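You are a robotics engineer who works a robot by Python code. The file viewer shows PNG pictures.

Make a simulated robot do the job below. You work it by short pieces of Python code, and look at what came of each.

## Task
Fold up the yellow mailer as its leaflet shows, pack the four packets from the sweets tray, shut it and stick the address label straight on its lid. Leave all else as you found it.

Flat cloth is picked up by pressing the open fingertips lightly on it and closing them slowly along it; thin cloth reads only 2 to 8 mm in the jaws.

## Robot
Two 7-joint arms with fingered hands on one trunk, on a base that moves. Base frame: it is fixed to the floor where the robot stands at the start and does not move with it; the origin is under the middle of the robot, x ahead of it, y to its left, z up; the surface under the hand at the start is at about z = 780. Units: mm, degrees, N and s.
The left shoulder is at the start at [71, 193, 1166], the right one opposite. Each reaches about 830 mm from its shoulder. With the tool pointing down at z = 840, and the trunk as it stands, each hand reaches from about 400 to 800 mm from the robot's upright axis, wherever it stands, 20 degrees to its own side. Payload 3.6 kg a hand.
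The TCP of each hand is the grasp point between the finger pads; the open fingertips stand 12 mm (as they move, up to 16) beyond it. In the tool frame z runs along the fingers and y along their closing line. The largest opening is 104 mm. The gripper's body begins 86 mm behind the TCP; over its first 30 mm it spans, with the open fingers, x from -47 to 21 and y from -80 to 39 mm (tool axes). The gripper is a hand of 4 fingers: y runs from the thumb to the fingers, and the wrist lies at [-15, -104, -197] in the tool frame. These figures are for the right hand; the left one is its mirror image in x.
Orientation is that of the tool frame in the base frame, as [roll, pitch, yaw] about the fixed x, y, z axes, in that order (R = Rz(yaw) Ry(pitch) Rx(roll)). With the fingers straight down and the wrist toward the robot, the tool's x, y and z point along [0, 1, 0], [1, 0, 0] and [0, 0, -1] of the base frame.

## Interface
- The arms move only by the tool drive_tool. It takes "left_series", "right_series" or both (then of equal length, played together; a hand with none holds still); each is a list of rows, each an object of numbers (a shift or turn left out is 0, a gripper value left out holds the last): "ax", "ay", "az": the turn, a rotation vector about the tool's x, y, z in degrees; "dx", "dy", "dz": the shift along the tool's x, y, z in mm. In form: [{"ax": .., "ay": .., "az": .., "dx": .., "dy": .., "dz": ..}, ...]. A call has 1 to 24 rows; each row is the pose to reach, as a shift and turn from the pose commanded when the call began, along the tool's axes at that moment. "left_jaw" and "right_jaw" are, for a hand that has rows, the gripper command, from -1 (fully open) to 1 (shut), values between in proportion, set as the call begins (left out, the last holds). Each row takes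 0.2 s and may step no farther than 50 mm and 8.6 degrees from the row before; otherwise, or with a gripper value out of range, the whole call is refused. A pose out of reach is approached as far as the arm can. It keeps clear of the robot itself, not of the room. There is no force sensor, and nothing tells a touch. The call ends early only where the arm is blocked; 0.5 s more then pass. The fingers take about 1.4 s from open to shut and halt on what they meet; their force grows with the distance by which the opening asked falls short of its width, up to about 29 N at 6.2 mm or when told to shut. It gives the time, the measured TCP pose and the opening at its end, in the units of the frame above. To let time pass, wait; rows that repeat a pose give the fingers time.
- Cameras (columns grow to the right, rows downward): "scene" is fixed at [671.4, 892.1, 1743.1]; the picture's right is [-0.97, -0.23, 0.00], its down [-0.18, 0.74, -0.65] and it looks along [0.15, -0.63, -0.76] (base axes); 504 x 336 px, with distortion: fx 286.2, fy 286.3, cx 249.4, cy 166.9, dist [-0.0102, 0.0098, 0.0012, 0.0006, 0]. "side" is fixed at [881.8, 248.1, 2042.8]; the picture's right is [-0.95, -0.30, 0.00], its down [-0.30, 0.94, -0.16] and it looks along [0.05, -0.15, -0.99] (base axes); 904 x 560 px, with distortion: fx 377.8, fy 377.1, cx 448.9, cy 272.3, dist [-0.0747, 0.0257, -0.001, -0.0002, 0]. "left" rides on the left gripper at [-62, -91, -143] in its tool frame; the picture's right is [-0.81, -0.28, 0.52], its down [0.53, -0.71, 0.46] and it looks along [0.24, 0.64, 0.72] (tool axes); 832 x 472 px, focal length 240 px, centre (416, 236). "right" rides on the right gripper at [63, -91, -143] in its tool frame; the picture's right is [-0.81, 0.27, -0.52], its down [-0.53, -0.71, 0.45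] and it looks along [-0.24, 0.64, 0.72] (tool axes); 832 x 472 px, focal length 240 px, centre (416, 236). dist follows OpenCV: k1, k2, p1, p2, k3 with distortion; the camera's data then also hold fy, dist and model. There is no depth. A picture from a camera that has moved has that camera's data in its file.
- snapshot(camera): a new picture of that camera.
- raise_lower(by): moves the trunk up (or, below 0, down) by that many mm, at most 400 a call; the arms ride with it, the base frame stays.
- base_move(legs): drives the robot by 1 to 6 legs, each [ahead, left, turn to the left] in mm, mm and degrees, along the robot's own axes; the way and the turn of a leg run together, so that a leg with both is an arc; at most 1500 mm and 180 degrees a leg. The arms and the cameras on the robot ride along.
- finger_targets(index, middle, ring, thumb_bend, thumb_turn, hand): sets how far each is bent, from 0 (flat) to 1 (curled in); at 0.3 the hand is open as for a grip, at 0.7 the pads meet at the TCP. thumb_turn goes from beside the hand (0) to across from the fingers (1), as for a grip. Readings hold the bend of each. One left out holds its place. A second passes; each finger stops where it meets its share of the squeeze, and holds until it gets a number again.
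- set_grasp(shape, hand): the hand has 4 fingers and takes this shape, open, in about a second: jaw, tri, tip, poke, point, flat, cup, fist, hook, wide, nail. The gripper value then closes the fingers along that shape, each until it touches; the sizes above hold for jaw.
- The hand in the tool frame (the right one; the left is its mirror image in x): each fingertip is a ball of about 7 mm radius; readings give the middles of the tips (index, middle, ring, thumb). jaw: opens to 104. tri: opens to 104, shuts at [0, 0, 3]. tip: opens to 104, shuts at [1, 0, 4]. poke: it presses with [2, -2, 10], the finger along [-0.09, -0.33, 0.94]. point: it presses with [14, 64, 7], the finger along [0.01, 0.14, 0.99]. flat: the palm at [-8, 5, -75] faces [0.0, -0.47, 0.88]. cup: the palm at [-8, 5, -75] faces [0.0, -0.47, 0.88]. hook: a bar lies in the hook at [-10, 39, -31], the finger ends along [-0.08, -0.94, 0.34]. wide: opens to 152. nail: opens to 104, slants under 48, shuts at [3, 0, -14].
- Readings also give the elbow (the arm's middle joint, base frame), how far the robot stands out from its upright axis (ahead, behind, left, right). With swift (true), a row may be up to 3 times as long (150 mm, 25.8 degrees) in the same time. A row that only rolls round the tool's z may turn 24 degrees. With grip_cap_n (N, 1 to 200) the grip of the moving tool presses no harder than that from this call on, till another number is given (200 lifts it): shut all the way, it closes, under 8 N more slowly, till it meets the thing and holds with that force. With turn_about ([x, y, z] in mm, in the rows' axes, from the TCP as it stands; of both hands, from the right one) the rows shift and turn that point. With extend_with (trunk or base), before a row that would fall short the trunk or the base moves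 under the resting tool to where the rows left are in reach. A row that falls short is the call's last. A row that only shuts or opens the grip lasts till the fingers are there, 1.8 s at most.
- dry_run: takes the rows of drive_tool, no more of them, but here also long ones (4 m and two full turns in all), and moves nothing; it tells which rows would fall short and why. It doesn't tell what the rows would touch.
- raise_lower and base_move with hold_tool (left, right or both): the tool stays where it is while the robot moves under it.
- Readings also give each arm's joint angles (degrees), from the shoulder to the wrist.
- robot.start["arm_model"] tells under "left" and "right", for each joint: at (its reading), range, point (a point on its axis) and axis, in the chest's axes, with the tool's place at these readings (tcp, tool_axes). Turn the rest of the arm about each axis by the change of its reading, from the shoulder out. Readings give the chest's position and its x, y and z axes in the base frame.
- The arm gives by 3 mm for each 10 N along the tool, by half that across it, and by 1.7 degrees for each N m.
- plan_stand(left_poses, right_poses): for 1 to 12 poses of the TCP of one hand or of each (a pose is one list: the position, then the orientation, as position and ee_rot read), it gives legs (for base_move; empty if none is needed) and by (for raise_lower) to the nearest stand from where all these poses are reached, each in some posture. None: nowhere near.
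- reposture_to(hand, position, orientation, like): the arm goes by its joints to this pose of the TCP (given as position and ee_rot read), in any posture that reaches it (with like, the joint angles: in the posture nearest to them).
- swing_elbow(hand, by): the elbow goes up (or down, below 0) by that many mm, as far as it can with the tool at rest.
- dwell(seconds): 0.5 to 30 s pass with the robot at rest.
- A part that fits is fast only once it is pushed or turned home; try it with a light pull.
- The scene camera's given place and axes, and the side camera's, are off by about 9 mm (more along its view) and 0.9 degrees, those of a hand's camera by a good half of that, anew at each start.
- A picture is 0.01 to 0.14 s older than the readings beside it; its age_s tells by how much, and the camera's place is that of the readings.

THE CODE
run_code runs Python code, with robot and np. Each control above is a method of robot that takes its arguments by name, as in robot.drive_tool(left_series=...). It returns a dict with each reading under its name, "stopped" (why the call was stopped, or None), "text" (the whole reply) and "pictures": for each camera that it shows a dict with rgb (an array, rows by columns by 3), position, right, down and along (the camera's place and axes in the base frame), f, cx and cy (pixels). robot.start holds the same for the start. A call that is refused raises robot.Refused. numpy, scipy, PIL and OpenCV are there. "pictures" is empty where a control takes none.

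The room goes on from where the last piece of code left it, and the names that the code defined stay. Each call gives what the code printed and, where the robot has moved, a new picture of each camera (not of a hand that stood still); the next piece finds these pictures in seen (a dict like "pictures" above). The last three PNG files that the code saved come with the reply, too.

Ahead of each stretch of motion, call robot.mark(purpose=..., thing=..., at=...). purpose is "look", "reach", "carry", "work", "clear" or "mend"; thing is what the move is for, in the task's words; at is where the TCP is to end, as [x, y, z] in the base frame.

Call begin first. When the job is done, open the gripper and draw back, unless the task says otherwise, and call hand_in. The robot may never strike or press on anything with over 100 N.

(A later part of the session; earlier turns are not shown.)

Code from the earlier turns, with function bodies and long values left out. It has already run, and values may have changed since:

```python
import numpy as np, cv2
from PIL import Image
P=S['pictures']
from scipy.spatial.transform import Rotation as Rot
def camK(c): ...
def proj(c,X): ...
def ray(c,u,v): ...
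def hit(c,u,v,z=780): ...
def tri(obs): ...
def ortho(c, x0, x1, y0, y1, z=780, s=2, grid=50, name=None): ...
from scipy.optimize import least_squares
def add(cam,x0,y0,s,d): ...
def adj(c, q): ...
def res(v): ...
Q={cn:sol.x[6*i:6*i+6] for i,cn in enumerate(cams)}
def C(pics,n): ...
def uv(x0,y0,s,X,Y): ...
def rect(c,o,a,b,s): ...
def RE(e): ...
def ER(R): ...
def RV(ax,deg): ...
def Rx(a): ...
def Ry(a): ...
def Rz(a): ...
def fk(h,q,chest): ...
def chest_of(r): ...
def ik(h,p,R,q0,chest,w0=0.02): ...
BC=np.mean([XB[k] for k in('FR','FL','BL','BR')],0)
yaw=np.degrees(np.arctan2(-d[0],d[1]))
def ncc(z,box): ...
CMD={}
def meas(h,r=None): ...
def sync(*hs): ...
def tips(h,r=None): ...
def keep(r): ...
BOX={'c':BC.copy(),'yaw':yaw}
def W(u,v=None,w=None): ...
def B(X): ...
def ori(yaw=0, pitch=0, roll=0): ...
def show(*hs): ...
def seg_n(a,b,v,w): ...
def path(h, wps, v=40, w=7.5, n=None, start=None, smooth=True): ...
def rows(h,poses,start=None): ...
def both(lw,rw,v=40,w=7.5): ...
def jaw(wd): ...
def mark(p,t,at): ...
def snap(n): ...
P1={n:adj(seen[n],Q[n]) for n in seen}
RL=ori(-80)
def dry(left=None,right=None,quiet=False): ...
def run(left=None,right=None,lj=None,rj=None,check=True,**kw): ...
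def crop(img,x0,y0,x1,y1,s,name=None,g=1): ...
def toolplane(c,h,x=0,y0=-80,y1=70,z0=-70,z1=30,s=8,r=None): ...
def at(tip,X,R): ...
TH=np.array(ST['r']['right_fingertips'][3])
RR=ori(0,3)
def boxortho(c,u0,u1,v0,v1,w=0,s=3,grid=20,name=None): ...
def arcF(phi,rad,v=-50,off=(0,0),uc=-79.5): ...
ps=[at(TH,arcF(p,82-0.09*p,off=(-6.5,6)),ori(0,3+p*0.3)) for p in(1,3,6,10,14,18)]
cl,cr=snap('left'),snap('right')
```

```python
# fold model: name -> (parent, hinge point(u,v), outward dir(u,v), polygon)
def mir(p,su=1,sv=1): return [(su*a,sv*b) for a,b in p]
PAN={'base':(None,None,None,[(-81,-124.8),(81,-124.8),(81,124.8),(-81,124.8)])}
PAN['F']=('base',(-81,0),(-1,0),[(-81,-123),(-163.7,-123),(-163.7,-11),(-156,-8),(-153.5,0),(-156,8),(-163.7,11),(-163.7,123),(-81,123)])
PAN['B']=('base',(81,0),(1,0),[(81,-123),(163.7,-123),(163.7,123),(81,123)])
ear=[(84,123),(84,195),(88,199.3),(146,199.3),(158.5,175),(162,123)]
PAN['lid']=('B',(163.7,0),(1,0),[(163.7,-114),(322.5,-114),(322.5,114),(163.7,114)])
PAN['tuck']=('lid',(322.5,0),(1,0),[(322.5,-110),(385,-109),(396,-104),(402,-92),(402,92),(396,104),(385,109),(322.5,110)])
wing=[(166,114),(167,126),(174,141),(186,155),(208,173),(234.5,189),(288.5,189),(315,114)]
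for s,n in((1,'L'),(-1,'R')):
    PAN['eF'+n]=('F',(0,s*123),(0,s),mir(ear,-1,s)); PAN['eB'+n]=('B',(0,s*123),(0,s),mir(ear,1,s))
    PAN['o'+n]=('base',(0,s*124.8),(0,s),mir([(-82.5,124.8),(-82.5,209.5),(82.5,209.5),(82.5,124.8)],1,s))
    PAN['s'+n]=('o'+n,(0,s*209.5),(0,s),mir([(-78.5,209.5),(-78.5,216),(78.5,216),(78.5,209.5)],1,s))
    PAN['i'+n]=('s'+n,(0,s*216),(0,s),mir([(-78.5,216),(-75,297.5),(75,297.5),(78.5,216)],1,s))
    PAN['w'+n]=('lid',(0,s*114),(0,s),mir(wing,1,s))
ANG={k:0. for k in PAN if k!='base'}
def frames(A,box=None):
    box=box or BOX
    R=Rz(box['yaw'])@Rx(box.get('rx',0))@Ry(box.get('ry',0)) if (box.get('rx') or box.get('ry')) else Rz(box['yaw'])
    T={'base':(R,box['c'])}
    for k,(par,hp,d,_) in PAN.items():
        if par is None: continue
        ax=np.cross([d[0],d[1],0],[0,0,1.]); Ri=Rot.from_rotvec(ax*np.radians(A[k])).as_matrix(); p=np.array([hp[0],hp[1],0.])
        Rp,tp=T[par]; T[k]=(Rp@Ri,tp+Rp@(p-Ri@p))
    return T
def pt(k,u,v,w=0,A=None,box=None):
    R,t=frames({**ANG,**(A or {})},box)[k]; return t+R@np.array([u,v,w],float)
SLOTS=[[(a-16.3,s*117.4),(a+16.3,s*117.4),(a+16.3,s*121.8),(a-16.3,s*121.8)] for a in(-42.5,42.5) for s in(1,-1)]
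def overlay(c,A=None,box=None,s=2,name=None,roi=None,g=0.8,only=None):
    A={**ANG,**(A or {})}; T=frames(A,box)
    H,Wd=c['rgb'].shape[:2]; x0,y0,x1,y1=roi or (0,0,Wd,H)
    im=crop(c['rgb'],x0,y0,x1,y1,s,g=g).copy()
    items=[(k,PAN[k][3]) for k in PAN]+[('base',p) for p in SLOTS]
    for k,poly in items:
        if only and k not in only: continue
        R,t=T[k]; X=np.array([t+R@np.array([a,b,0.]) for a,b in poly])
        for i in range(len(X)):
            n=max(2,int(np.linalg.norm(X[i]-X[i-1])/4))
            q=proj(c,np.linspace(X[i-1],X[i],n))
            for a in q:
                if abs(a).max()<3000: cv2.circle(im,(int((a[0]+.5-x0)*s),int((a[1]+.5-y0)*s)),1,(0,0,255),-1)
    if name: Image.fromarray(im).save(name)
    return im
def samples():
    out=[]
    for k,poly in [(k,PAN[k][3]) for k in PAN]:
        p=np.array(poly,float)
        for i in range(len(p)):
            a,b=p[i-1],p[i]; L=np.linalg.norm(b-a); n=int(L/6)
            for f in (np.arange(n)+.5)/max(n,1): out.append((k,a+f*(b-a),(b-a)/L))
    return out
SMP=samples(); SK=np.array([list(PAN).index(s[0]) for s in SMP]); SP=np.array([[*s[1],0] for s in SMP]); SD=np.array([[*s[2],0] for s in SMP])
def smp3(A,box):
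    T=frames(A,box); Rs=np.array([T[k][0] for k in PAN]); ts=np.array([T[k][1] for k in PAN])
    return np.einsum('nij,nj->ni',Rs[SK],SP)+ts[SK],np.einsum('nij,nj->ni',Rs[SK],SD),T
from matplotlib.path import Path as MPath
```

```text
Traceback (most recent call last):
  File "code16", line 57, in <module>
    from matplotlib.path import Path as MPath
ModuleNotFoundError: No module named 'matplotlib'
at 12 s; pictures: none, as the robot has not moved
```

```python
from scipy.ndimage import map_coordinates, gaussian_filter
def inpoly(poly,q):
    p=np.array(poly,float); x,y=q[:,0],q[:,1]; ins=np.zeros(len(q),bool)
    for i in range(len(p)):
        a,b=p[i-1],p[i]
        if a[1]==b[1]: continue
        ins^=((a[1]>y)!=(b[1]>y))&(x<(b[0]-a[0])*(y-a[1])/(b[1]-a[1])+a[0])
    return ins
def covered(T,cp,X,tmax=None):
    # does the ray cp->X meet a panel (before X if tmax)
    occ=np.zeros(len(X),bool); D=X-cp; L=np.linalg.norm(D,axis=1)
    for k,(R,t) in T.items():
        o=R.T@(cp-t); d=D@R
        with np.errstate(all='ignore'): s=-o[2]/d[:,2]
        q=o+d*np.nan_to_num(s)[:,None]
        m=(s>0)&inpoly(PAN[k][3],q[:,:2])
        if tmax is not None: m&=(s*L<L-tmax)
        occ|=m
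    return occ
def yel(rgb):
    f=rgb.astype(float); return (f[...,1]-f[...,2])/(f[...,0]+f[...,1]+25)
def fit(cs,free,A=None,box=None,rng=(8,4,2),verbose=True,inner=False):
    A={**ANG,**(A or {})}; box=dict(box or BOX)
    def un(x):
        a=dict(A); b=dict(box); c=np.array(box['c'],float)
        for n,v in zip(free,x):
            if n in('x','y','z'): c['xyz'.index(n)]+=v
            elif n in('yaw','rx','ry'): b[n]=box.get(n,0)+v
            else: a[n]=A[n]+v
        b['c']=c; return a,b
    x=np.zeros(len(free)); Y=[gaussian_filter(yel(c['rgb']),0.7) for c in cs]; G=[gaussian_filter(np.log(c['rgb'][...,:2].astype(float).mean(2)+8),0.7) for c in cs]
    for rg in rng:
        X,D,T=smp3(*un(x)); obs=[]
        for c,y,g in zip(cs,Y,G):
            cp=np.array(c['position']); q=proj(c,X); H,Wd=y.shape
            tq=proj(c,X+D*0.5)-q; nq=np.stack([-tq[:,1],tq[:,0]],1); nq/=np.linalg.norm(nq,axis=1)[:,None]+1e-9
            N=np.cross(D,X-cp); N/=np.linalg.norm(N,axis=1)[:,None]+1e-9
            ca,cb=covered(T,cp,X+3*N),covered(T,cp,X-3*N)
            ok=(q[:,0]>3)&(q[:,0]<Wd-4)&(q[:,1]>3)&(q[:,1]<H-4)&~covered(T,cp,X,3)
            sil=ca!=cb
            sg=np.sign(((proj(c,X+N)-q)*nq).sum(1))*np.where(ca,1,-1)  # + if yellow on +nq
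            ts=np.arange(-rg-1,rg+1.01,0.25); pp=q[:,None]+ts[None,:,None]*nq[:,None]
            pr=map_coordinates(y,[pp[...,1],pp[...,0]],order=1,mode='nearest')
            gr=(pr[:,8:]-pr[:,:-8])*sg[:,None]; j=gr.argmax(1); ii=np.arange(len(q))
            hi=np.maximum(pr[ii,j+8],pr[ii,j]); good=ok&sil&(gr.max(1)>0.05)&(hi>0.2)&(j>0)&(j<gr.shape[1]-1)
            off=ts[4:-4][j]
            if inner:
                p2=map_coordinates(g,[pp[...,1],pp[...,0]],order=1,mode='nearest'); g2=abs(p2[:,8:]-p2[:,:-8]); j2=g2.argmax(1)
                go=ok&ca&cb&(g2.max(1)>0.08)&(pr.min(1)>0.17)&(j2>0)&(j2<g2.shape[1]-1)
                off=np.where(go,ts[4:-4][j2],off); good|=go
            obs.append((c,np.where(good)[0],(q+off[:,None]*nq)[good],nq[good],1.0 if 'dist' not in c else 1.0))
        def f(x):
            X=smp3(*un(x))[0]
            return np.concatenate([w*((proj(c,X[i])-q)*n).sum(1) for c,i,q,n,w in obs]+[x*0.03])
        s=least_squares(f,x,loss='cauchy',f_scale=max(0.7,rg/4)); x=s.x
    a,b=un(x)
    if verbose:
        sd_=np.sqrt(np.diag(np.linalg.inv(s.jac.T@s.jac+1e-6*np.eye(len(x)))))
        print('n',[len(o[1]) for o in obs],'med',np.median(abs(s.fun)).round(2),'c',b['c'].round(1),'yaw',round(b['yaw'],2),{n:(round(a[n],1) if n in a else round(v,2),round(e,1)) for n,v,e in zip(free,x,sd_)})
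    return a,b
def allc(): return [snap(n) for n in('left','right','side','scene')]
print(fit([C(P,n) for n in P],['x','y','z','yaw'])[1])
cs=allc(); a,b=fit(cs,['x','y','z','yaw','F','eFL','eFR'])
for c in cs: fit([c],['x','y','yaw'],box=b)
overlay(cs[1],a,b,s=1.6,name='a.png');overlay(cs[0],a,b,s=1.6,name='b.png');
```

```text
n [243, 211, 227, 291] med 0.67 c [715.4   5.2 787.1] yaw -2.82 {'x': (np.float64(-1.78), np.float64(0.3)), 'y': (np.float64(-0.11), np.float64(0.3)), 'z': (np.float64(2.95), np.float64(0.3)), 'yaw': (np.float64(0.22), np.float64(0.1))}
{'c': array([715.41711145,   5.15683241, 787.09051183]), 'yaw': np.float64(-2.8150313927866994)}
n [71, 72, 250, 200] med 0.61 c [718.8   5.  787.4] yaw -1.94 {'x': (np.float64(1.61), np.float64(0.1)), 'y': (np.float64(-0.31), np.float64(0.4)), 'z': (np.float64(3.24), np.float64(0.3)), 'yaw': (np.float64(1.1), np.float64(0.1)), 'F': (np.float64(-2.1), np.float64(0.2)), 'eFL': (np.float64(-0.1), np.float64(0.5)), 'eFR': (np.float64(0.3), np.float64(0.4))}
n [76] med 0.25 c [720.6   4.9 787.4] yaw -2.31 {'x': (np.float64(1.82), np.float64(0.1)), 'y': (np.float64(-0.01), np.float64(0.9)), 'yaw': (np.float64(-0.37), np.float64(0.1))}
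n [62] med 0.29 c [716.8   6.  787.4] yaw -2.12 {'x': (np.float64(-2.03), np.float64(0.3)), 'y': (np.float64(1.0), np.float64(0.6)), 'yaw': (np.float64(-0.18), np.float64(0.1))}
n [257] med 0.5 c [721.2   5.4 787.4] yaw -1.93 {'x': (np.float64(2.36), np.float64(0.5)), 'y': (np.float64(0.48), np.float64(0.6)), 'yaw': (np.float64(0.02), np.float64(0.2))}
n [195] med 0.48 c [721.7  11.5 787.4] yaw -1.47 {'x': (np.float64(2.85), np.float64(0.8)), 'y': (np.float64(6.58), np.float64(1.0)), 'yaw': (np.float64(0.47), np.float64(0.2))}
at 12 s; pictures: a.png, b.png
```

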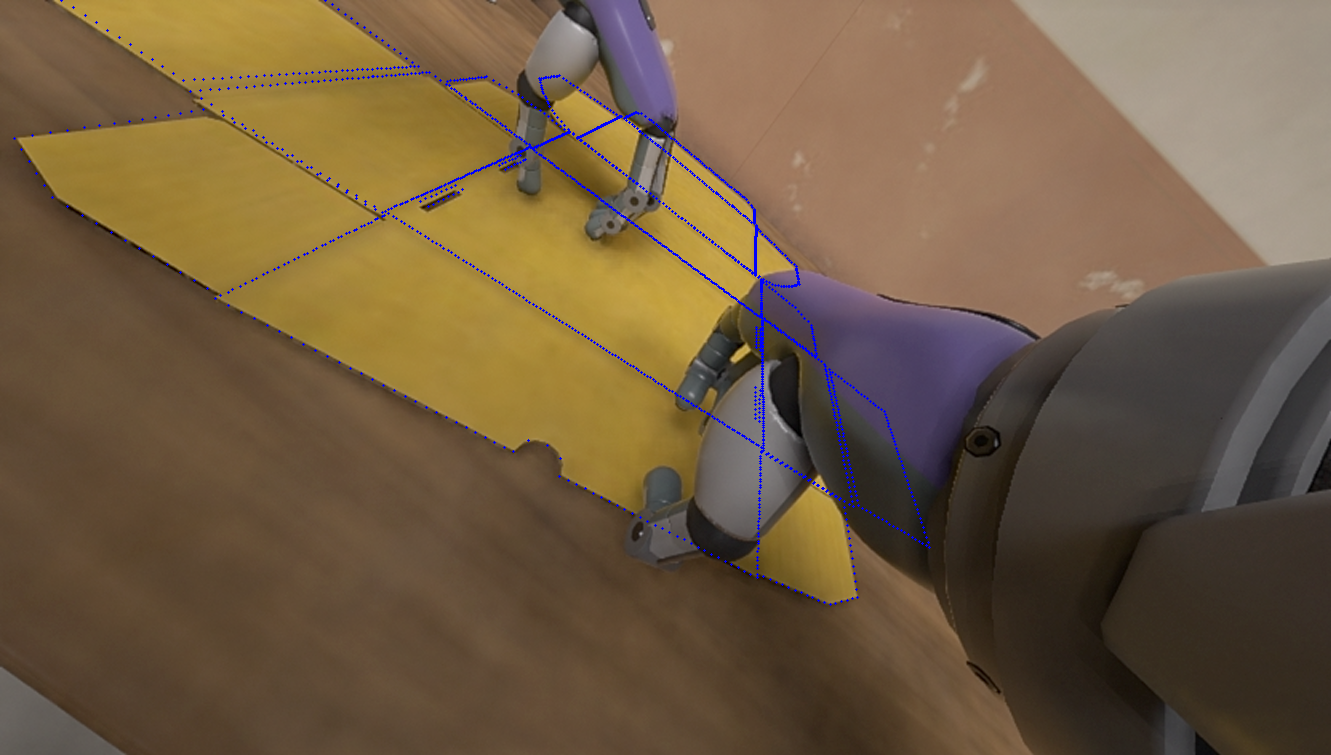

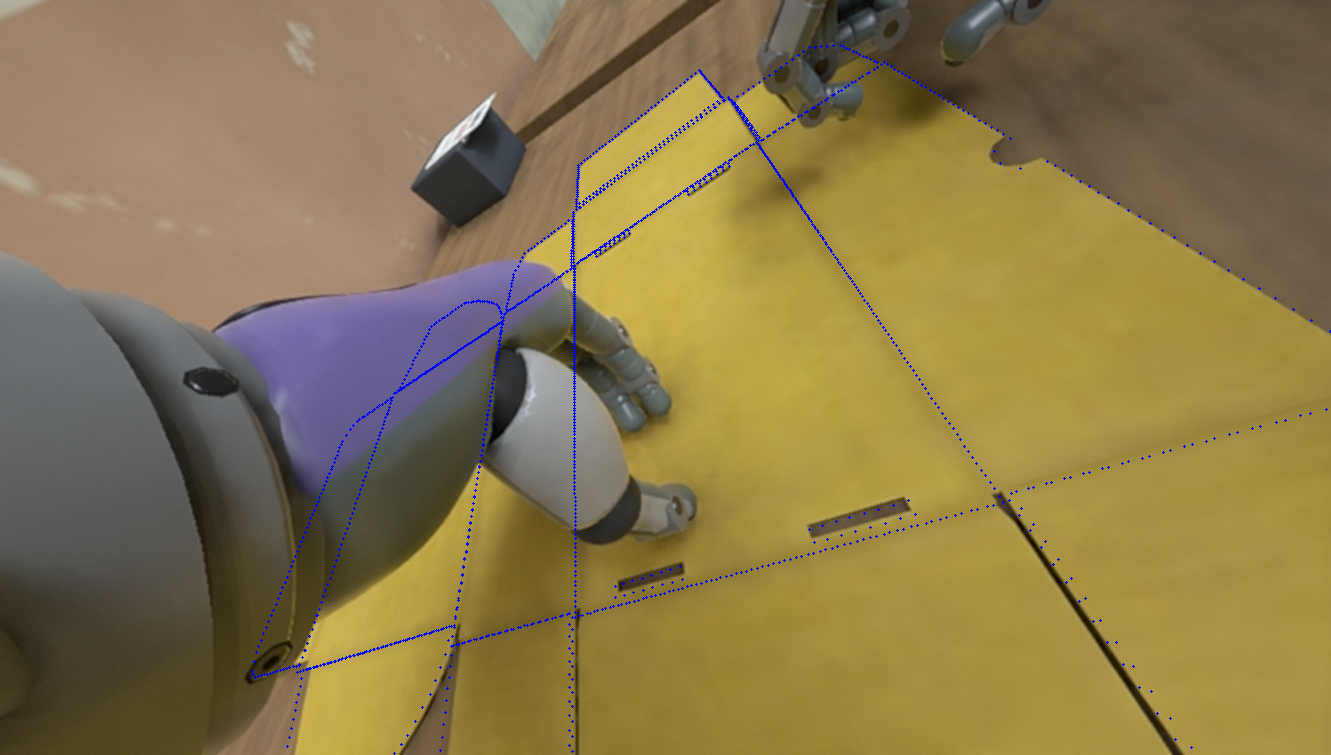

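```python
def samples():
    out=[]
    for k,poly,sl in [(k,PAN[k][3],0) for k in PAN]+[('base',p,1) for p in SLOTS]:
        p=np.array(poly,float)
        for i in range(len(p)):
            a,b=p[i-1],p[i]; L=np.linalg.norm(b-a); n=max(int(L/6),sl)
            for f in (np.arange(n)+.5)/max(n,1):
                x=a+f*(b-a); d=(b-a)/L; nn=np.array([-d[1],d[0]])
                out.append((k,x,d,sl*(1 if np.dot(x-p.mean(0),nn)>0 else -1)))
    return out
def resample():
    global SMP,SK,SP,SD,SS
    SMP=samples(); SK=np.array([list(PAN).index(s[0]) for s in SMP]); SP=np.array([[*s[1],0] for s in SMP]); SD=np.array([[*s[2],0] for s in SMP]); SS=np.array([s[3] for s in SMP])
resample()
def edges(c,A,box,rg,inner=False):
    y=gaussian_filter(yel(c['rgb']),0.7); g=gaussian_filter(c['rgb'].astype(float)@[.3,.59,.11],0.5)
    X,D,T=smp3(A,box)
    cp=np.array(c['position']); q=proj(c,X); H,Wd=y.shape
    tq=proj(c,X+D*0.5)-q; nq=np.stack([-tq[:,1],tq[:,0]],1); nq/=np.linalg.norm(nq,axis=1)[:,None]+1e-9
    N=np.cross(D,X-cp); N/=np.linalg.norm(N,axis=1)[:,None]+1e-9
    ca,cb=covered(T,cp,X+3*N),covered(T,cp,X-3*N)
    ok=(q[:,0]>3)&(q[:,0]<Wd-4)&(q[:,1]>3)&(q[:,1]<H-4)&~covered(T,cp,X,3)
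    sil=(ca!=cb)&(SS==0)
    sg=np.sign(((proj(c,X+N)-q)*nq).sum(1))*np.where(ca,1,-1)
    Ns=np.cross(T['base'][0][:,2],D)*SS[:,None]; e=((proj(c,X+Ns)-q)*nq).sum(1)
    slot=(SS!=0)&(abs(e)>0.6); sg=np.where(SS!=0,np.sign(e),sg)
    ts=np.arange(-rg-1,rg+1.01,0.25); pp=q[:,None]+ts[None,:,None]*nq[:,None]; tc=ts[4:-4]; ii=np.arange(len(q))
    pr=map_coordinates(y,[pp[...,1],pp[...,0]],order=1,mode='nearest'); p2=map_coordinates(g,[pp[...,1],pp[...,0]],order=1,mode='nearest')
    gr=(pr[:,8:]-pr[:,:-8])*sg[:,None]; j=gr.argmax(1); hi=np.maximum(pr[ii,j+8],pr[ii,j])
    gl=p2[:,8:]-p2[:,:-8]
    g2=abs(gl)*(abs(tc[None]-tc[j][:,None])<=1.5); j2=g2.argmax(1)
    good=ok&sil&(gr.max(1)>0.04)&(hi>0.2)&(j>0)&(j<len(tc)-1)
    off=np.where(g2.max(1)>8,tc[j2],tc[j]+0.4*sg)
    g3=gl*sg[:,None]; j3=g3.argmax(1); gs=ok&slot&(g3.max(1)>15)&(j3>0)&(j3<len(tc)-1)&(pr.max(1)>0.2)
    off=np.where(gs,tc[j3],off); good|=gs
    if inner:
        j4=abs(gl).argmax(1); go=ok&ca&cb&(SS==0)&(abs(gl).max(1)>10)&(pr.min(1)>0.17)&(j4>0)&(j4<len(tc)-1)
        off=np.where(go,tc[j4],off); good|=go
    return np.where(good)[0],(q+off[:,None]*nq)[good],nq[good]
def fit(cs,free,A=None,box=None,rng=(8,4,2),verbose=True,inner=False):
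    A={**ANG,**(A or {})}; box=dict(box or BOX)
    def un(x):
        a=dict(A); b=dict(box); c=np.array(box['c'],float)
        for n,v in zip(free,x):
            if n in('x','y','z'): c['xyz'.index(n)]+=v
            elif n in('yaw','rx','ry'): b[n]=box.get(n,0)+v
            else: a[n]=A[n]+v
        b['c']=c; return a,b
    x=np.zeros(len(free))
    for rg in rng:
        obs=[(c,*edges(c,*un(x),rg if 'dist' not in c else max(2,rg*0.6),inner)) for c in cs]
        def f(x):
            X=smp3(*un(x))[0]
            return np.concatenate([((proj(c,X[i])-q)*n).sum(1) for c,i,q,n in obs]+[x*0.03])
        s=least_squares(f,x,loss='cauchy',f_scale=max(0.7,rg/4)); x=s.x
    a,b=un(x)
    if verbose:
        sd_=np.sqrt(np.diag(np.linalg.inv(s.jac.T@s.jac+1e-6*np.eye(len(x)))))
        print('n',[len(o[1]) for o in obs],'med',np.median(abs(s.fun)).round(2),'c',b['c'].round(1),'yaw',round(b['yaw'],2),' '.join(f"{n}={(a[n] if n in a else v):.1f}({e:.1f})" for n,v,e in zip(free,x,sd_)))
    return a,b
def unadj(c,q):
    K,d,R2,p2=camK(c); R=Rot.from_rotvec(np.radians(q[:3])).as_matrix().T@R2; c2=dict(c); c2['right'],c2['down'],c2['along']=R; c2['position']=p2-R.T@q[3:6]; return c2
order=('left','right','side','scene')
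DS=[(n,P[n],0) for n in P]+[(n,unadj(P1[n],Q[n]),0) for n in('left','right')]+[(n,unadj(c,Q[n]),1) for n,c in zip(order,cs)]
x=np.r_[np.concatenate([Q[n] for n in order]),BC,yaw,BC[0]+2.5,BC[1],-1.9]
def unp(x): return {n:x[6*i:6*i+6] for i,n in enumerate(order)},[dict(c=x[24:27],yaw=x[27]),dict(c=np.array([x[28],x[29],x[26]]),yaw=x[30])]
for rg in(5,3,2):
    q_,bx=unp(x); obs=[edges(adj(c,q_[n]),ANG,bx[k],rg) for n,c,k in DS]
    def f(x):
        q_,bx=unp(x); Xs=[smp3(ANG,b)[0] for b in bx]; r=[]
        for (n,c,k),(i,q,nn) in zip(DS,obs): r.append(((proj(adj(c,q_[n]),Xs[k][i])-q)*nn).sum(1))
        for j,n in enumerate(order):
            sa,sp=(0.3,3) if j<2 else (0.52,5.5); r+=[q_[n][:3]/sa*1.5,q_[n][3:]/sp*1.5]
        r.append([(x[26]-783.5)*2])
        return np.concatenate(r)
    s=least_squares(f,x,loss='soft_l1',f_scale=0.8); x=s.x
print([len(o[0]) for o in obs],np.median(abs(s.fun)))
Qn,bx=unp(x); print({k:v.round(2) for k,v in Qn.items()},bx)
```

```text
[278, 248, 270, 300, 273, 230, 122, 106, 253, 231] 0.25711628616454785
{'left': array([0.21, 0.19, 0.08, 3.02, 2.17, 4.28]), 'right': array([-0.24,  0.32, -0.1 ,  3.73,  1.61, -5.97]), 'side': array([ 0.08,  0.67, -0.29,  2.33,  0.42,  3.18]), 'scene': array([ 4.10e-01, -1.00e-02,  1.20e-01,  5.66e+00, -7.00e+00, -1.26e+01])} [{'c': array([714.18767225,   4.81514737, 783.54383265]), 'yaw': np.float64(-2.877721834654499)}, {'c': array([717.9688777 ,   3.79490575, 783.54383265]), 'yaw': np.float64(-1.8366405261028613)}]
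at 12 s; pictures: none, as the robot has not moved
```

```python
Qold=Q; Q=Qn
BOX.update(bx[1]); cs=allc()
a=toolplane(cs[0],'right',y0=-70,y1=70,z0=-50,z1=10); b=toolplane(cs[1],'left',x=-4,y0=-70,y1=70,z0=-40,z1=30)
Image.fromarray(np.vstack([a,b])).save('a.png')
for c in cs: fit([c],['x','y','yaw'])
show()
```

```text
n [122] med 0.24 c [717.9   3.8 783.5] yaw -1.85 x=-0.1(0.1) y=-0.0(0.1) yaw=-0.0(0.1)
n [95] med 0.18 c [717.9   3.7 783.5] yaw -1.9 x=-0.0(0.1) y=-0.1(0.2) yaw=-0.1(0.1)
n [254] med 0.25 c [718.1   4.3 783.5] yaw -1.87 x=0.1(0.4) y=0.5(0.5) yaw=-0.0(0.1)
n [223] med 0.22 c [718.    4.5 783.5] yaw -1.89 x=0.0(0.5) y=0.7(0.7) yaw=-0.1(0.1)
left tcp(box) [23.7 71.4 12.1] meas-cmd [1.  0.4 3.5] dang [-0.1 -0.  -0.2] w 37.7 q [83.8, 16.9, -46.7, 50.9, 79.2, -74.0, -67.0]
   tips(tool) [[-6.4, 25.3, 4.1], [10.5, 25.1, 4.2], [27.1, 27.0, 0.0], [-0.5, -25.7, 3.3]] bend [0.56, 0.56, 0.56, 0.55, 1.0]
   tips(box) [[21.1, 45.4, 8.0], [37.8, 48.2, 7.9], [54.5, 48.8, 12.1], [19.3, 96.7, 8.7]]
right tcp(box) [-137.6  -46.9   18.9] meas-cmd [-0.1  0.1  0. ] dang [ 0.1 -0.2  0.2] w 34.8 q [49.7, 24.3, -57.3, 123.9, -9.1, -92.7, 62.1]
   tips(tool) [[1.8, 24.5, -14.1], [-9.2, -3.9, -47.3], [-24.7, -6.9, -54.9], [2.7, -25.3, -16.3]] bend [0.68, 0.93, 0.95, 0.49, 1.0]
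   tips(box) [[-115.5, -45.5, 36.5], [-148.7, -56.0, 65.0], [-153.1, -71.5, 72.1], [-165.0, -43.8, 31.2]]
at 12 s; pictures: a.png
```

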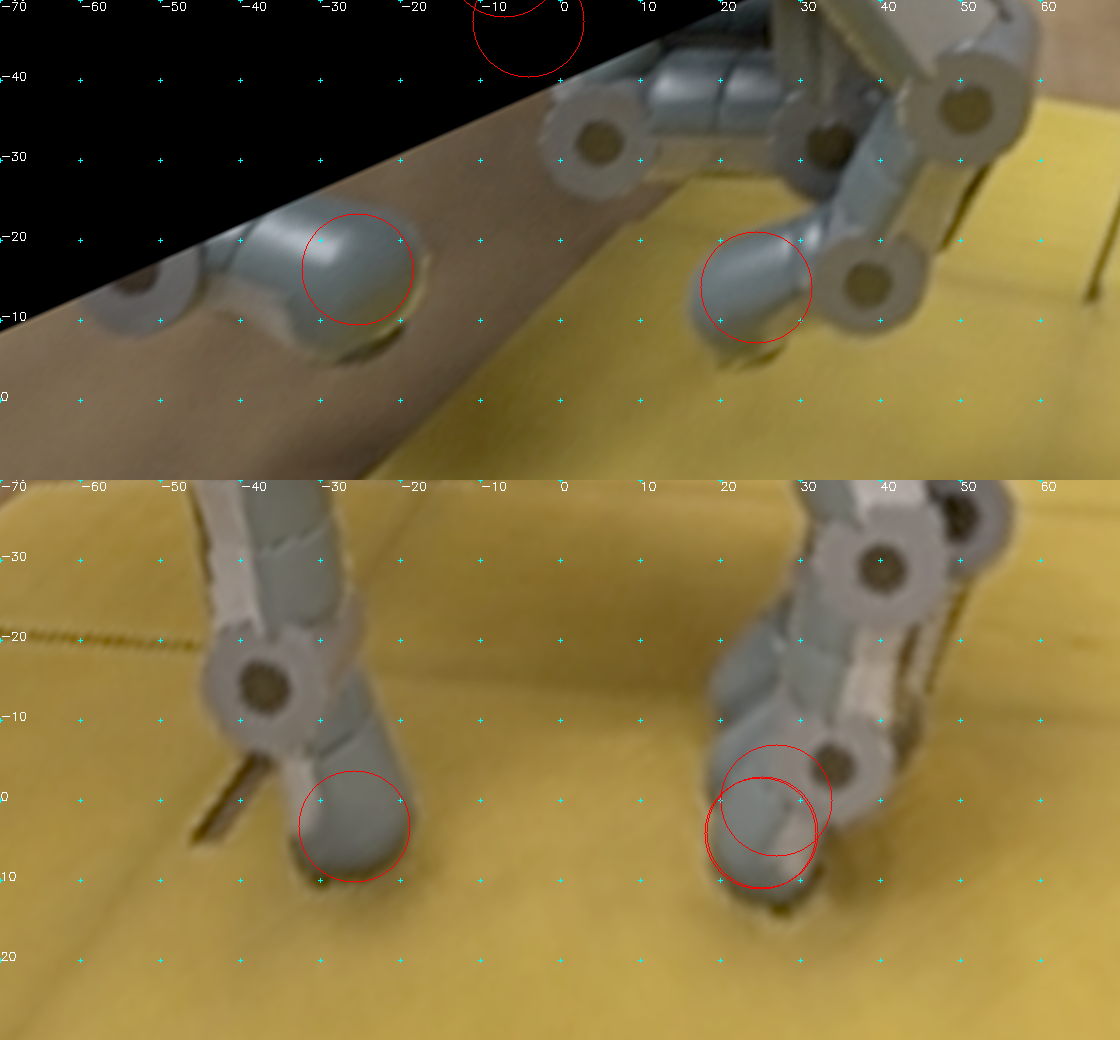

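```python
TH=np.array([2.0,-25.2,-15.5]); RR=ori(0,7)
pL=CMD['left'][0]+[0,0,-3]
rp=path('right',[at(TH,W(-176,-35,12),RR)],v=12)+[at(TH,W(-176,-35,6),RR),at(TH,W(-175.5,-35,3),RR)]
lp=path('left',[(pL,RL)],n=3)
mark('mend','yellow mailer',at(TH,W(-166,-35,3),RR)[0])
r=run(lp,rp); show()
r=run(right=[at(TH,W(u,-35,3),RR) for u in(-172,-169,-167,-166)]); show()
cs=allc(); a,b=fit(cs,['x','y','yaw','F'])
Image.fromarray(toolplane(cs[0],'right',y0=-70,y1=70,z0=-50,z1=30)).save('c.png')
```

```text
left tcp(box) [23.2 71.5 12.4] meas-cmd [0.5 0.5 6.8] dang [ 0.1  0.1 -0.2] w 36.1 q [83.8, 17.0, -46.7, 51.3, 79.0, -74.0, -66.7]
   tips(tool) [[-6.5, 26.4, 3.8], [10.5, 25.1, 4.2], [27.1, 27.0, 0.0], [0.5, -25.7, 2.8]] bend [0.56, 0.56, 0.56, 0.57, 1.0]
   tips(box) [[20.7, 44.4, 8.5], [37.3, 48.3, 8.1], [54.0, 48.9, 12.3], [19.8, 97.0, 9.6]]
right tcp(box) [-148.2  -36.4   -8.1] meas-cmd [0.4 0.6 1.2] dang [ 0.2 -0.4 -0.3] w 34.8 q [48.3, 23.8, -59.8, 120.8, -10.4, -89.7, 64.0]
   tips(tool) [[1.8, 24.5, -14.1], [-9.2, -3.9, -47.3], [-24.7, -6.9, -54.9], [1.1, -25.1, -15.7]] bend [0.68, 0.93, 0.95, 0.49, 1.0]
   tips(box) [[-125.7, -34.7, 9.0], [-158.2, -45.7, 38.2], [-162.2, -61.2, 45.3], [-175.1, -35.2, 4.2]]
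left tcp(box) [21.  70.4  9.3] meas-cmd [-1.7 -0.6  3.7] dang [-0.4 -0.  -0.1] w 34.9 q [83.6, 17.0, -46.6, 51.3, 79.3, -73.9, -67.0]
   tips(tool) [[-6.3, 24.2, 4.5], [10.5, 25.1, 4.2], [27.1, 27.0, 0.0], [0.4, -23.0, 2.2]] bend [0.57, 0.56, 0.56, 0.57, 1.0]
   tips(box) [[18.4, 45.5, 4.9], [35.2, 47.2, 5.2], [51.9, 47.8, 9.4], [17.9, 93.2, 6.9]]
right tcp(box) [-141.8  -36.1   -6.9] meas-cmd [-2.7  0.9  2.4] dang [ 0.3 -0.3  0. ] w 34.7 q [49.0, 23.6, -59.1, 119.8, -9.3, -89.0, 63.5]
   tips(tool) [[1.8, 24.5, -14.1], [-9.2, -3.9, -47.3], [-24.7, -6.9, -54.9], [2.6, -26.0, -15.1]] bend [0.68, 0.93, 0.95, 0.47, 1.0]
   tips(box) [[-119.3, -34.3, 10.2], [-151.7, -45.5, 39.4], [-155.6, -61.0, 46.5], [-169.5, -33.5, 4.7]]
n [114, 79, 253, 224] med 0.25 c [718.5   4.2 783.5] yaw -1.76 x=0.5(0.1) y=0.5(0.1) yaw=0.1(0.0) F=0.2(0.1)
at 15 s; pictures: scene, right, side, c.png
```

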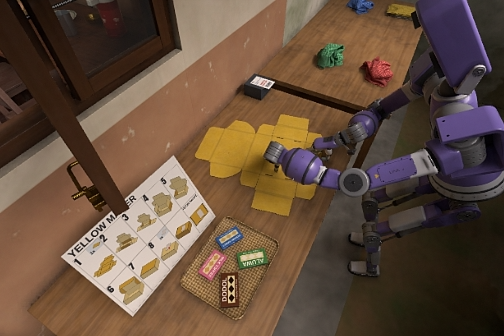

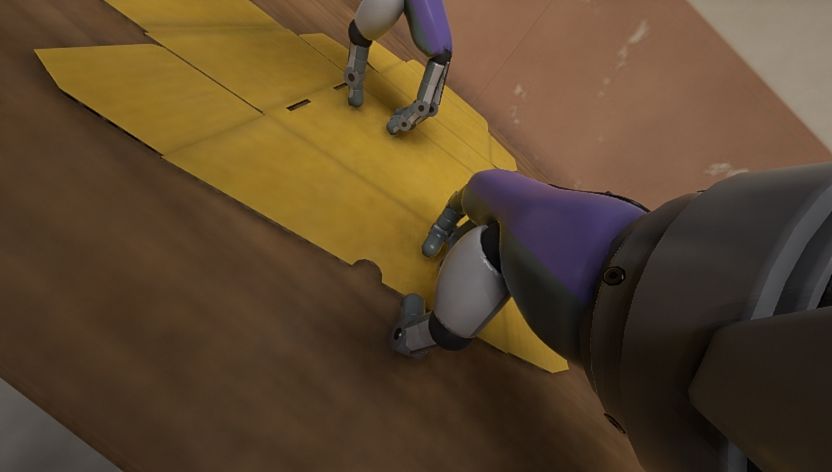

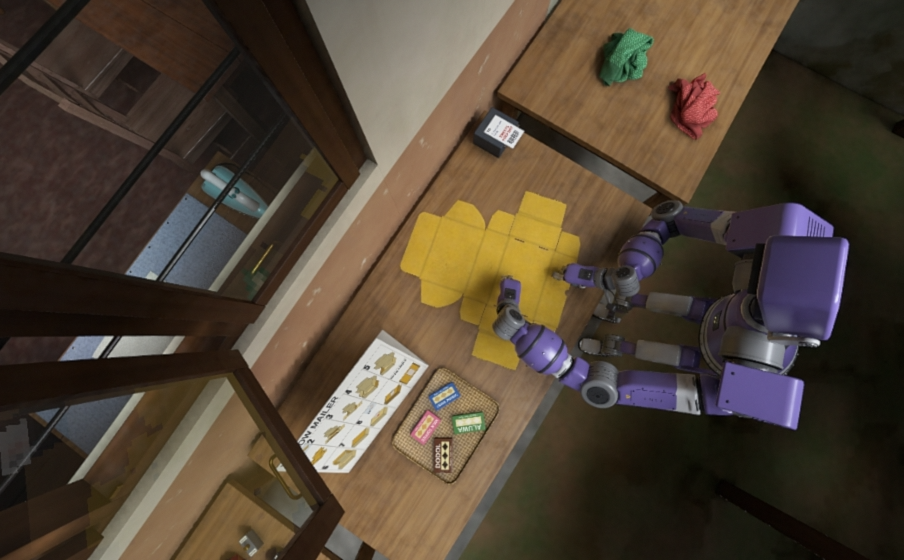

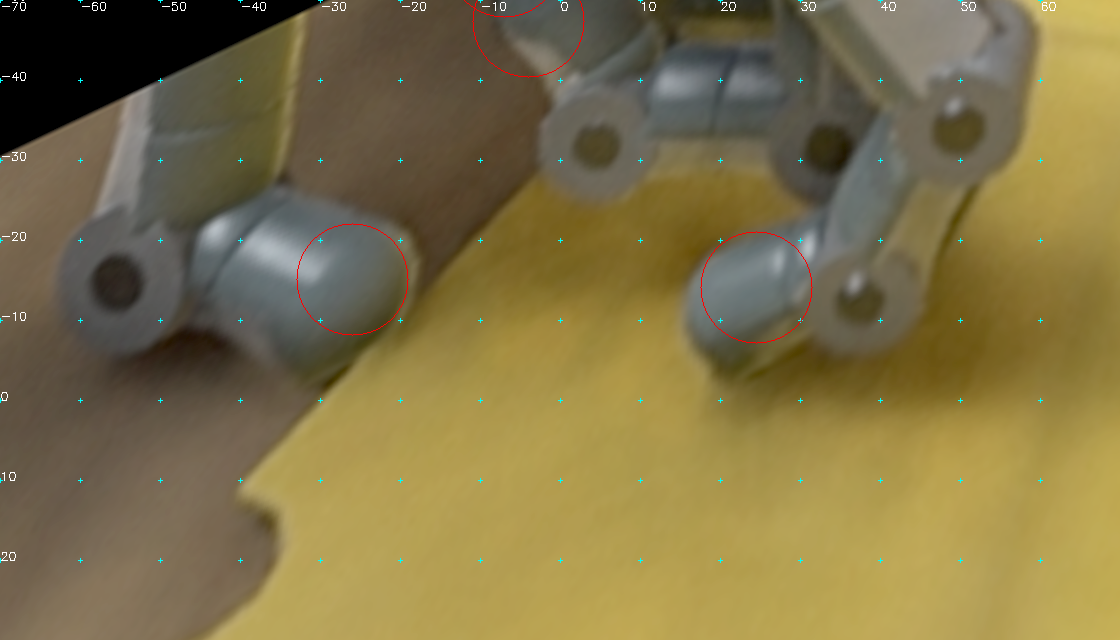

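```python
def arcF(phi,rad,v,pit,off=(-5.8,7.3)):
    a=np.radians(phi); o=Ry(-(pit-7))@np.array([off[0],0,off[1]])
    return at(TH,W(-80.5-rad*np.cos(a)+o[0],v,-2+rad*np.sin(a)+o[2]),ori(0,pit))
ps=[arcF(p,79.5-0.04*p,-35,7+0.4*p) for p in(0,2,5,9,14,20)]
mark('work','yellow mailer',ps[-1][0])
r=run(right=ps); show('right')
cs=allc()
Image.fromarray(toolplane(cs[0],'right',y0=-70,y1=70,z0=-50,z1=30)).save('c.png')
```

```text
right tcp(box) [-133.   -37.5   23.9] meas-cmd [-0.2 -0.5  1. ] dang [ 0.2 -0.1  0. ] w 33.8 q [48.9, 24.2, -60.6, 123.8, -17.0, -89.3, 63.9]
   tips(tool) [[1.8, 24.5, -14.1], [-9.2, -3.9, -47.3], [-24.7, -6.9, -54.9], [2.2, -25.6, -15.1]] bend [0.68, 0.93, 0.95, 0.5, 1.0]
   tips(box) [[-113.1, -35.7, 43.9], [-149.1, -46.8, 68.5], [-154.0, -62.4, 75.0], [-161.7, -35.3, 31.8]]
at 17 s; pictures: scene, right, side, c.png
```

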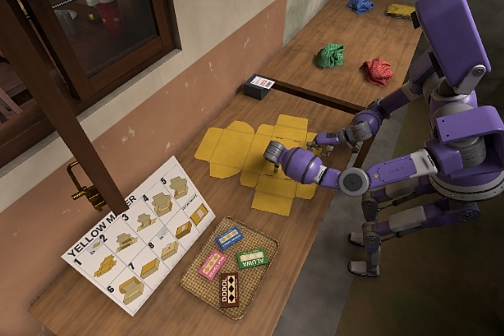

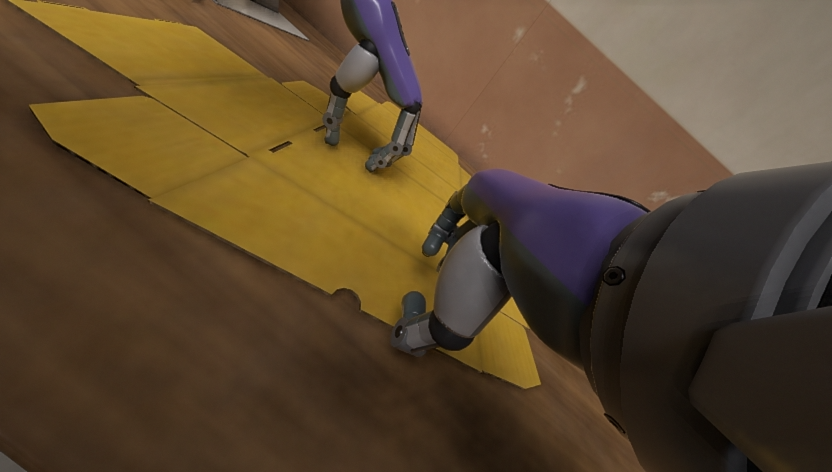

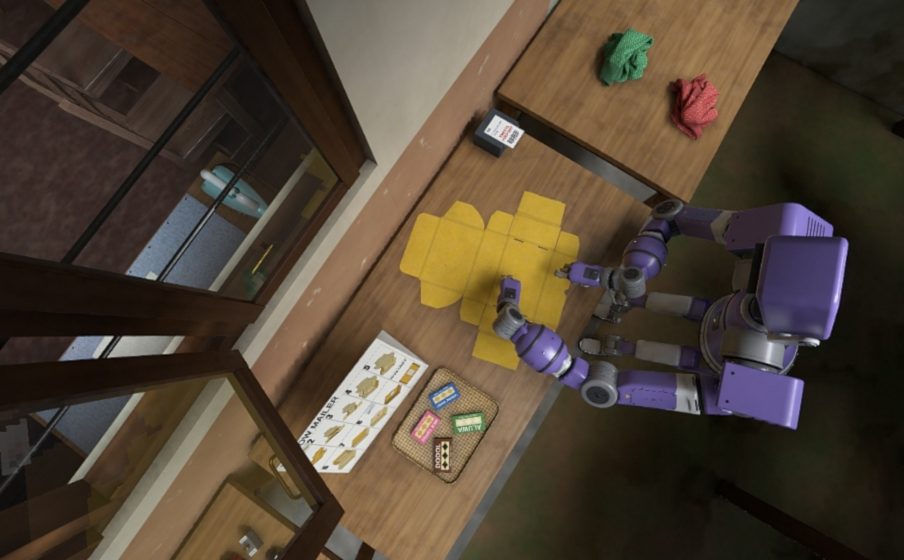

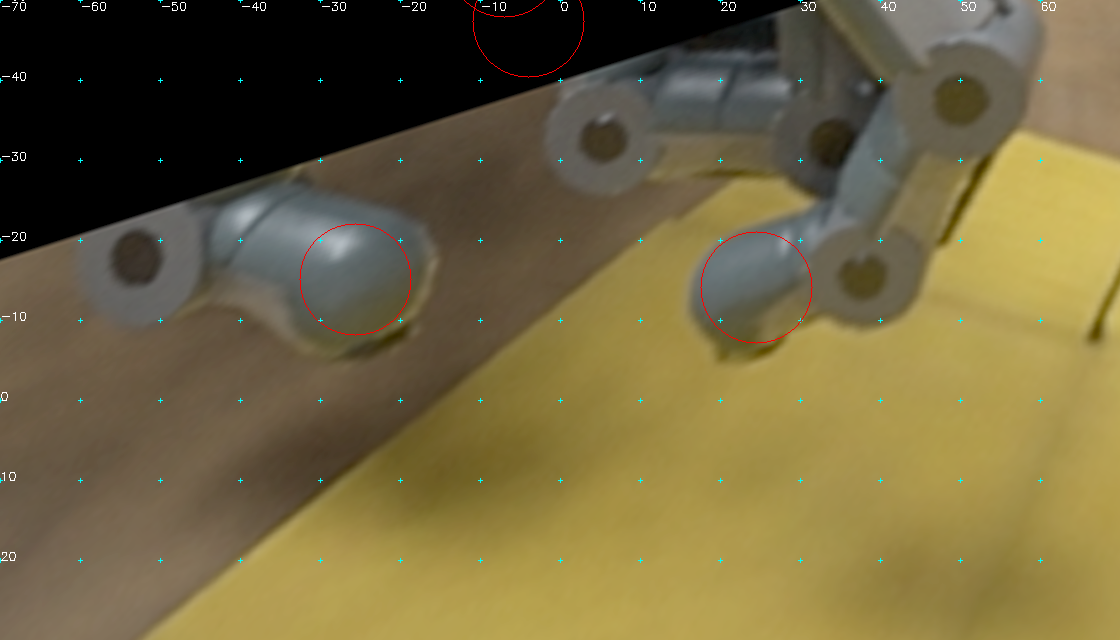

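```python
a,b=fit(cs,['x','y','yaw','F','eFL','eFR'])
crop(cs[1]['rgb'],120,170,440,370,4,'a.png',0.6)
sd=cs[2]
ortho(sd,250,1250,-750,450,z=781,s=1,name='b.png');
```

```text
n [107, 104, 264, 232] med 0.25 c [720.    4.9 783.5] yaw -1.18 x=2.1(0.1) y=1.1(0.2) yaw=0.7(0.0) F=0.8(0.1) eFL=0.3(0.3) eFR=0.5(0.3)
at 17 s; pictures: a.png, b.png
```

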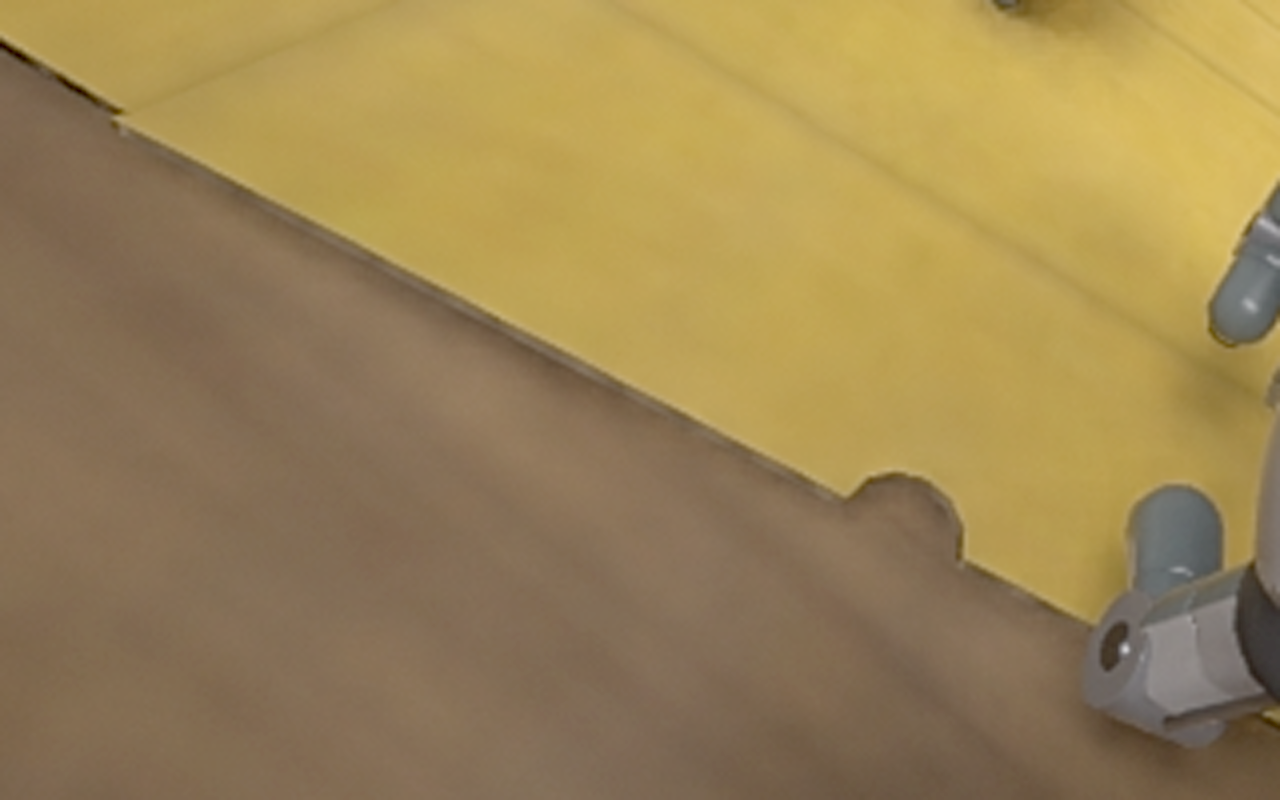

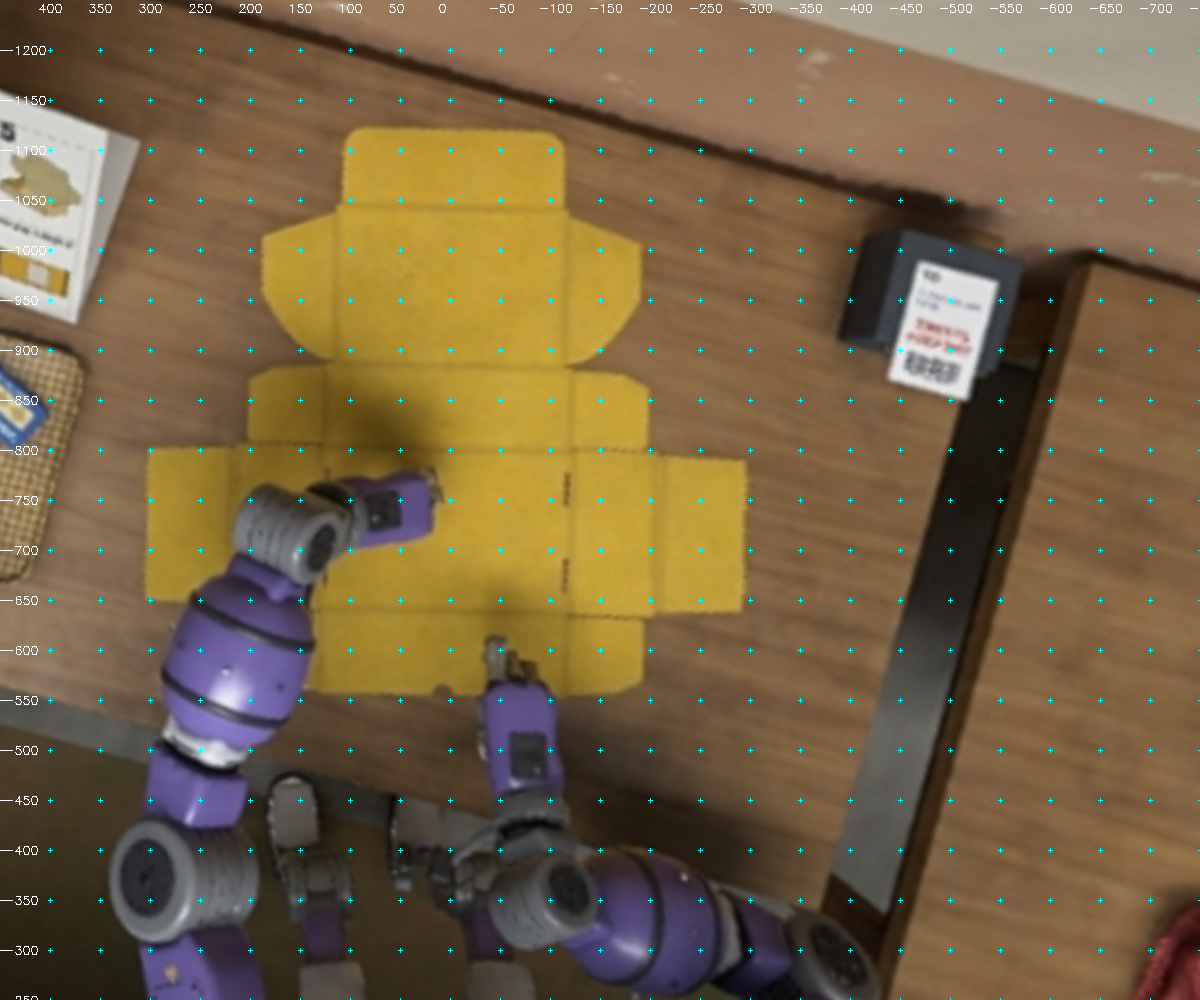

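```python
BOX.update(b); BOX['c']=np.array(BOX['c'])
# table front edge from the start pictures
im1=ortho(C(P,'left'),330,620,-400,420,z=781,s=1.7,grid=50); im2=ortho(C(P,'right'),330,620,-400,420,z=781,s=1.7,grid=50)
Image.fromarray((255*(np.vstack([im1,im2])/255.)**0.7).astype(np.uint8)).save('a.png')
RL=ori(-80); RR=ori(80)
pl=CMD['left'][0]
lw=[(pl+[0,0,16],CMD['left'][1]),(W(20,85,22),RL),(W(20,85,7.5),RL)]
rw=[(W(-70,-80,45),ori(35,5)),(W(20,-92,28),RR),(W(20,-92,7),RR)]
rp=path('right',rw[:2]); rp+=[(W(20,-92,w),RR) for w in(17,10,7)]
lp=path('left',lw[:1],n=2); lp+=path('left',[lw[1]],n=len(rp)-5,start=lp[-1]); lp+=[(W(20,85,w),RL) for w in(16,10,7.5)]
dry(lp,rp); print(len(lp),len(rp))
```

```text
every row is in reach
left fingertips at the last pose, as now bent (base frame): [[739.0, 64.0, 788.0], [756.0, 66.0, 788.0], [772.0, 67.0, 792.0], [737.0, 116.0, 789.0]]
right fingertips at the last pose, as now bent (base frame): [[741.0, -63.0, 805.0], [746.0, -93.0, 838.0], [761.0, -99.0, 846.0], [731.0, -111.0, 806.0]]
15 15
at 17 s; pictures: scene, side, a.png
```

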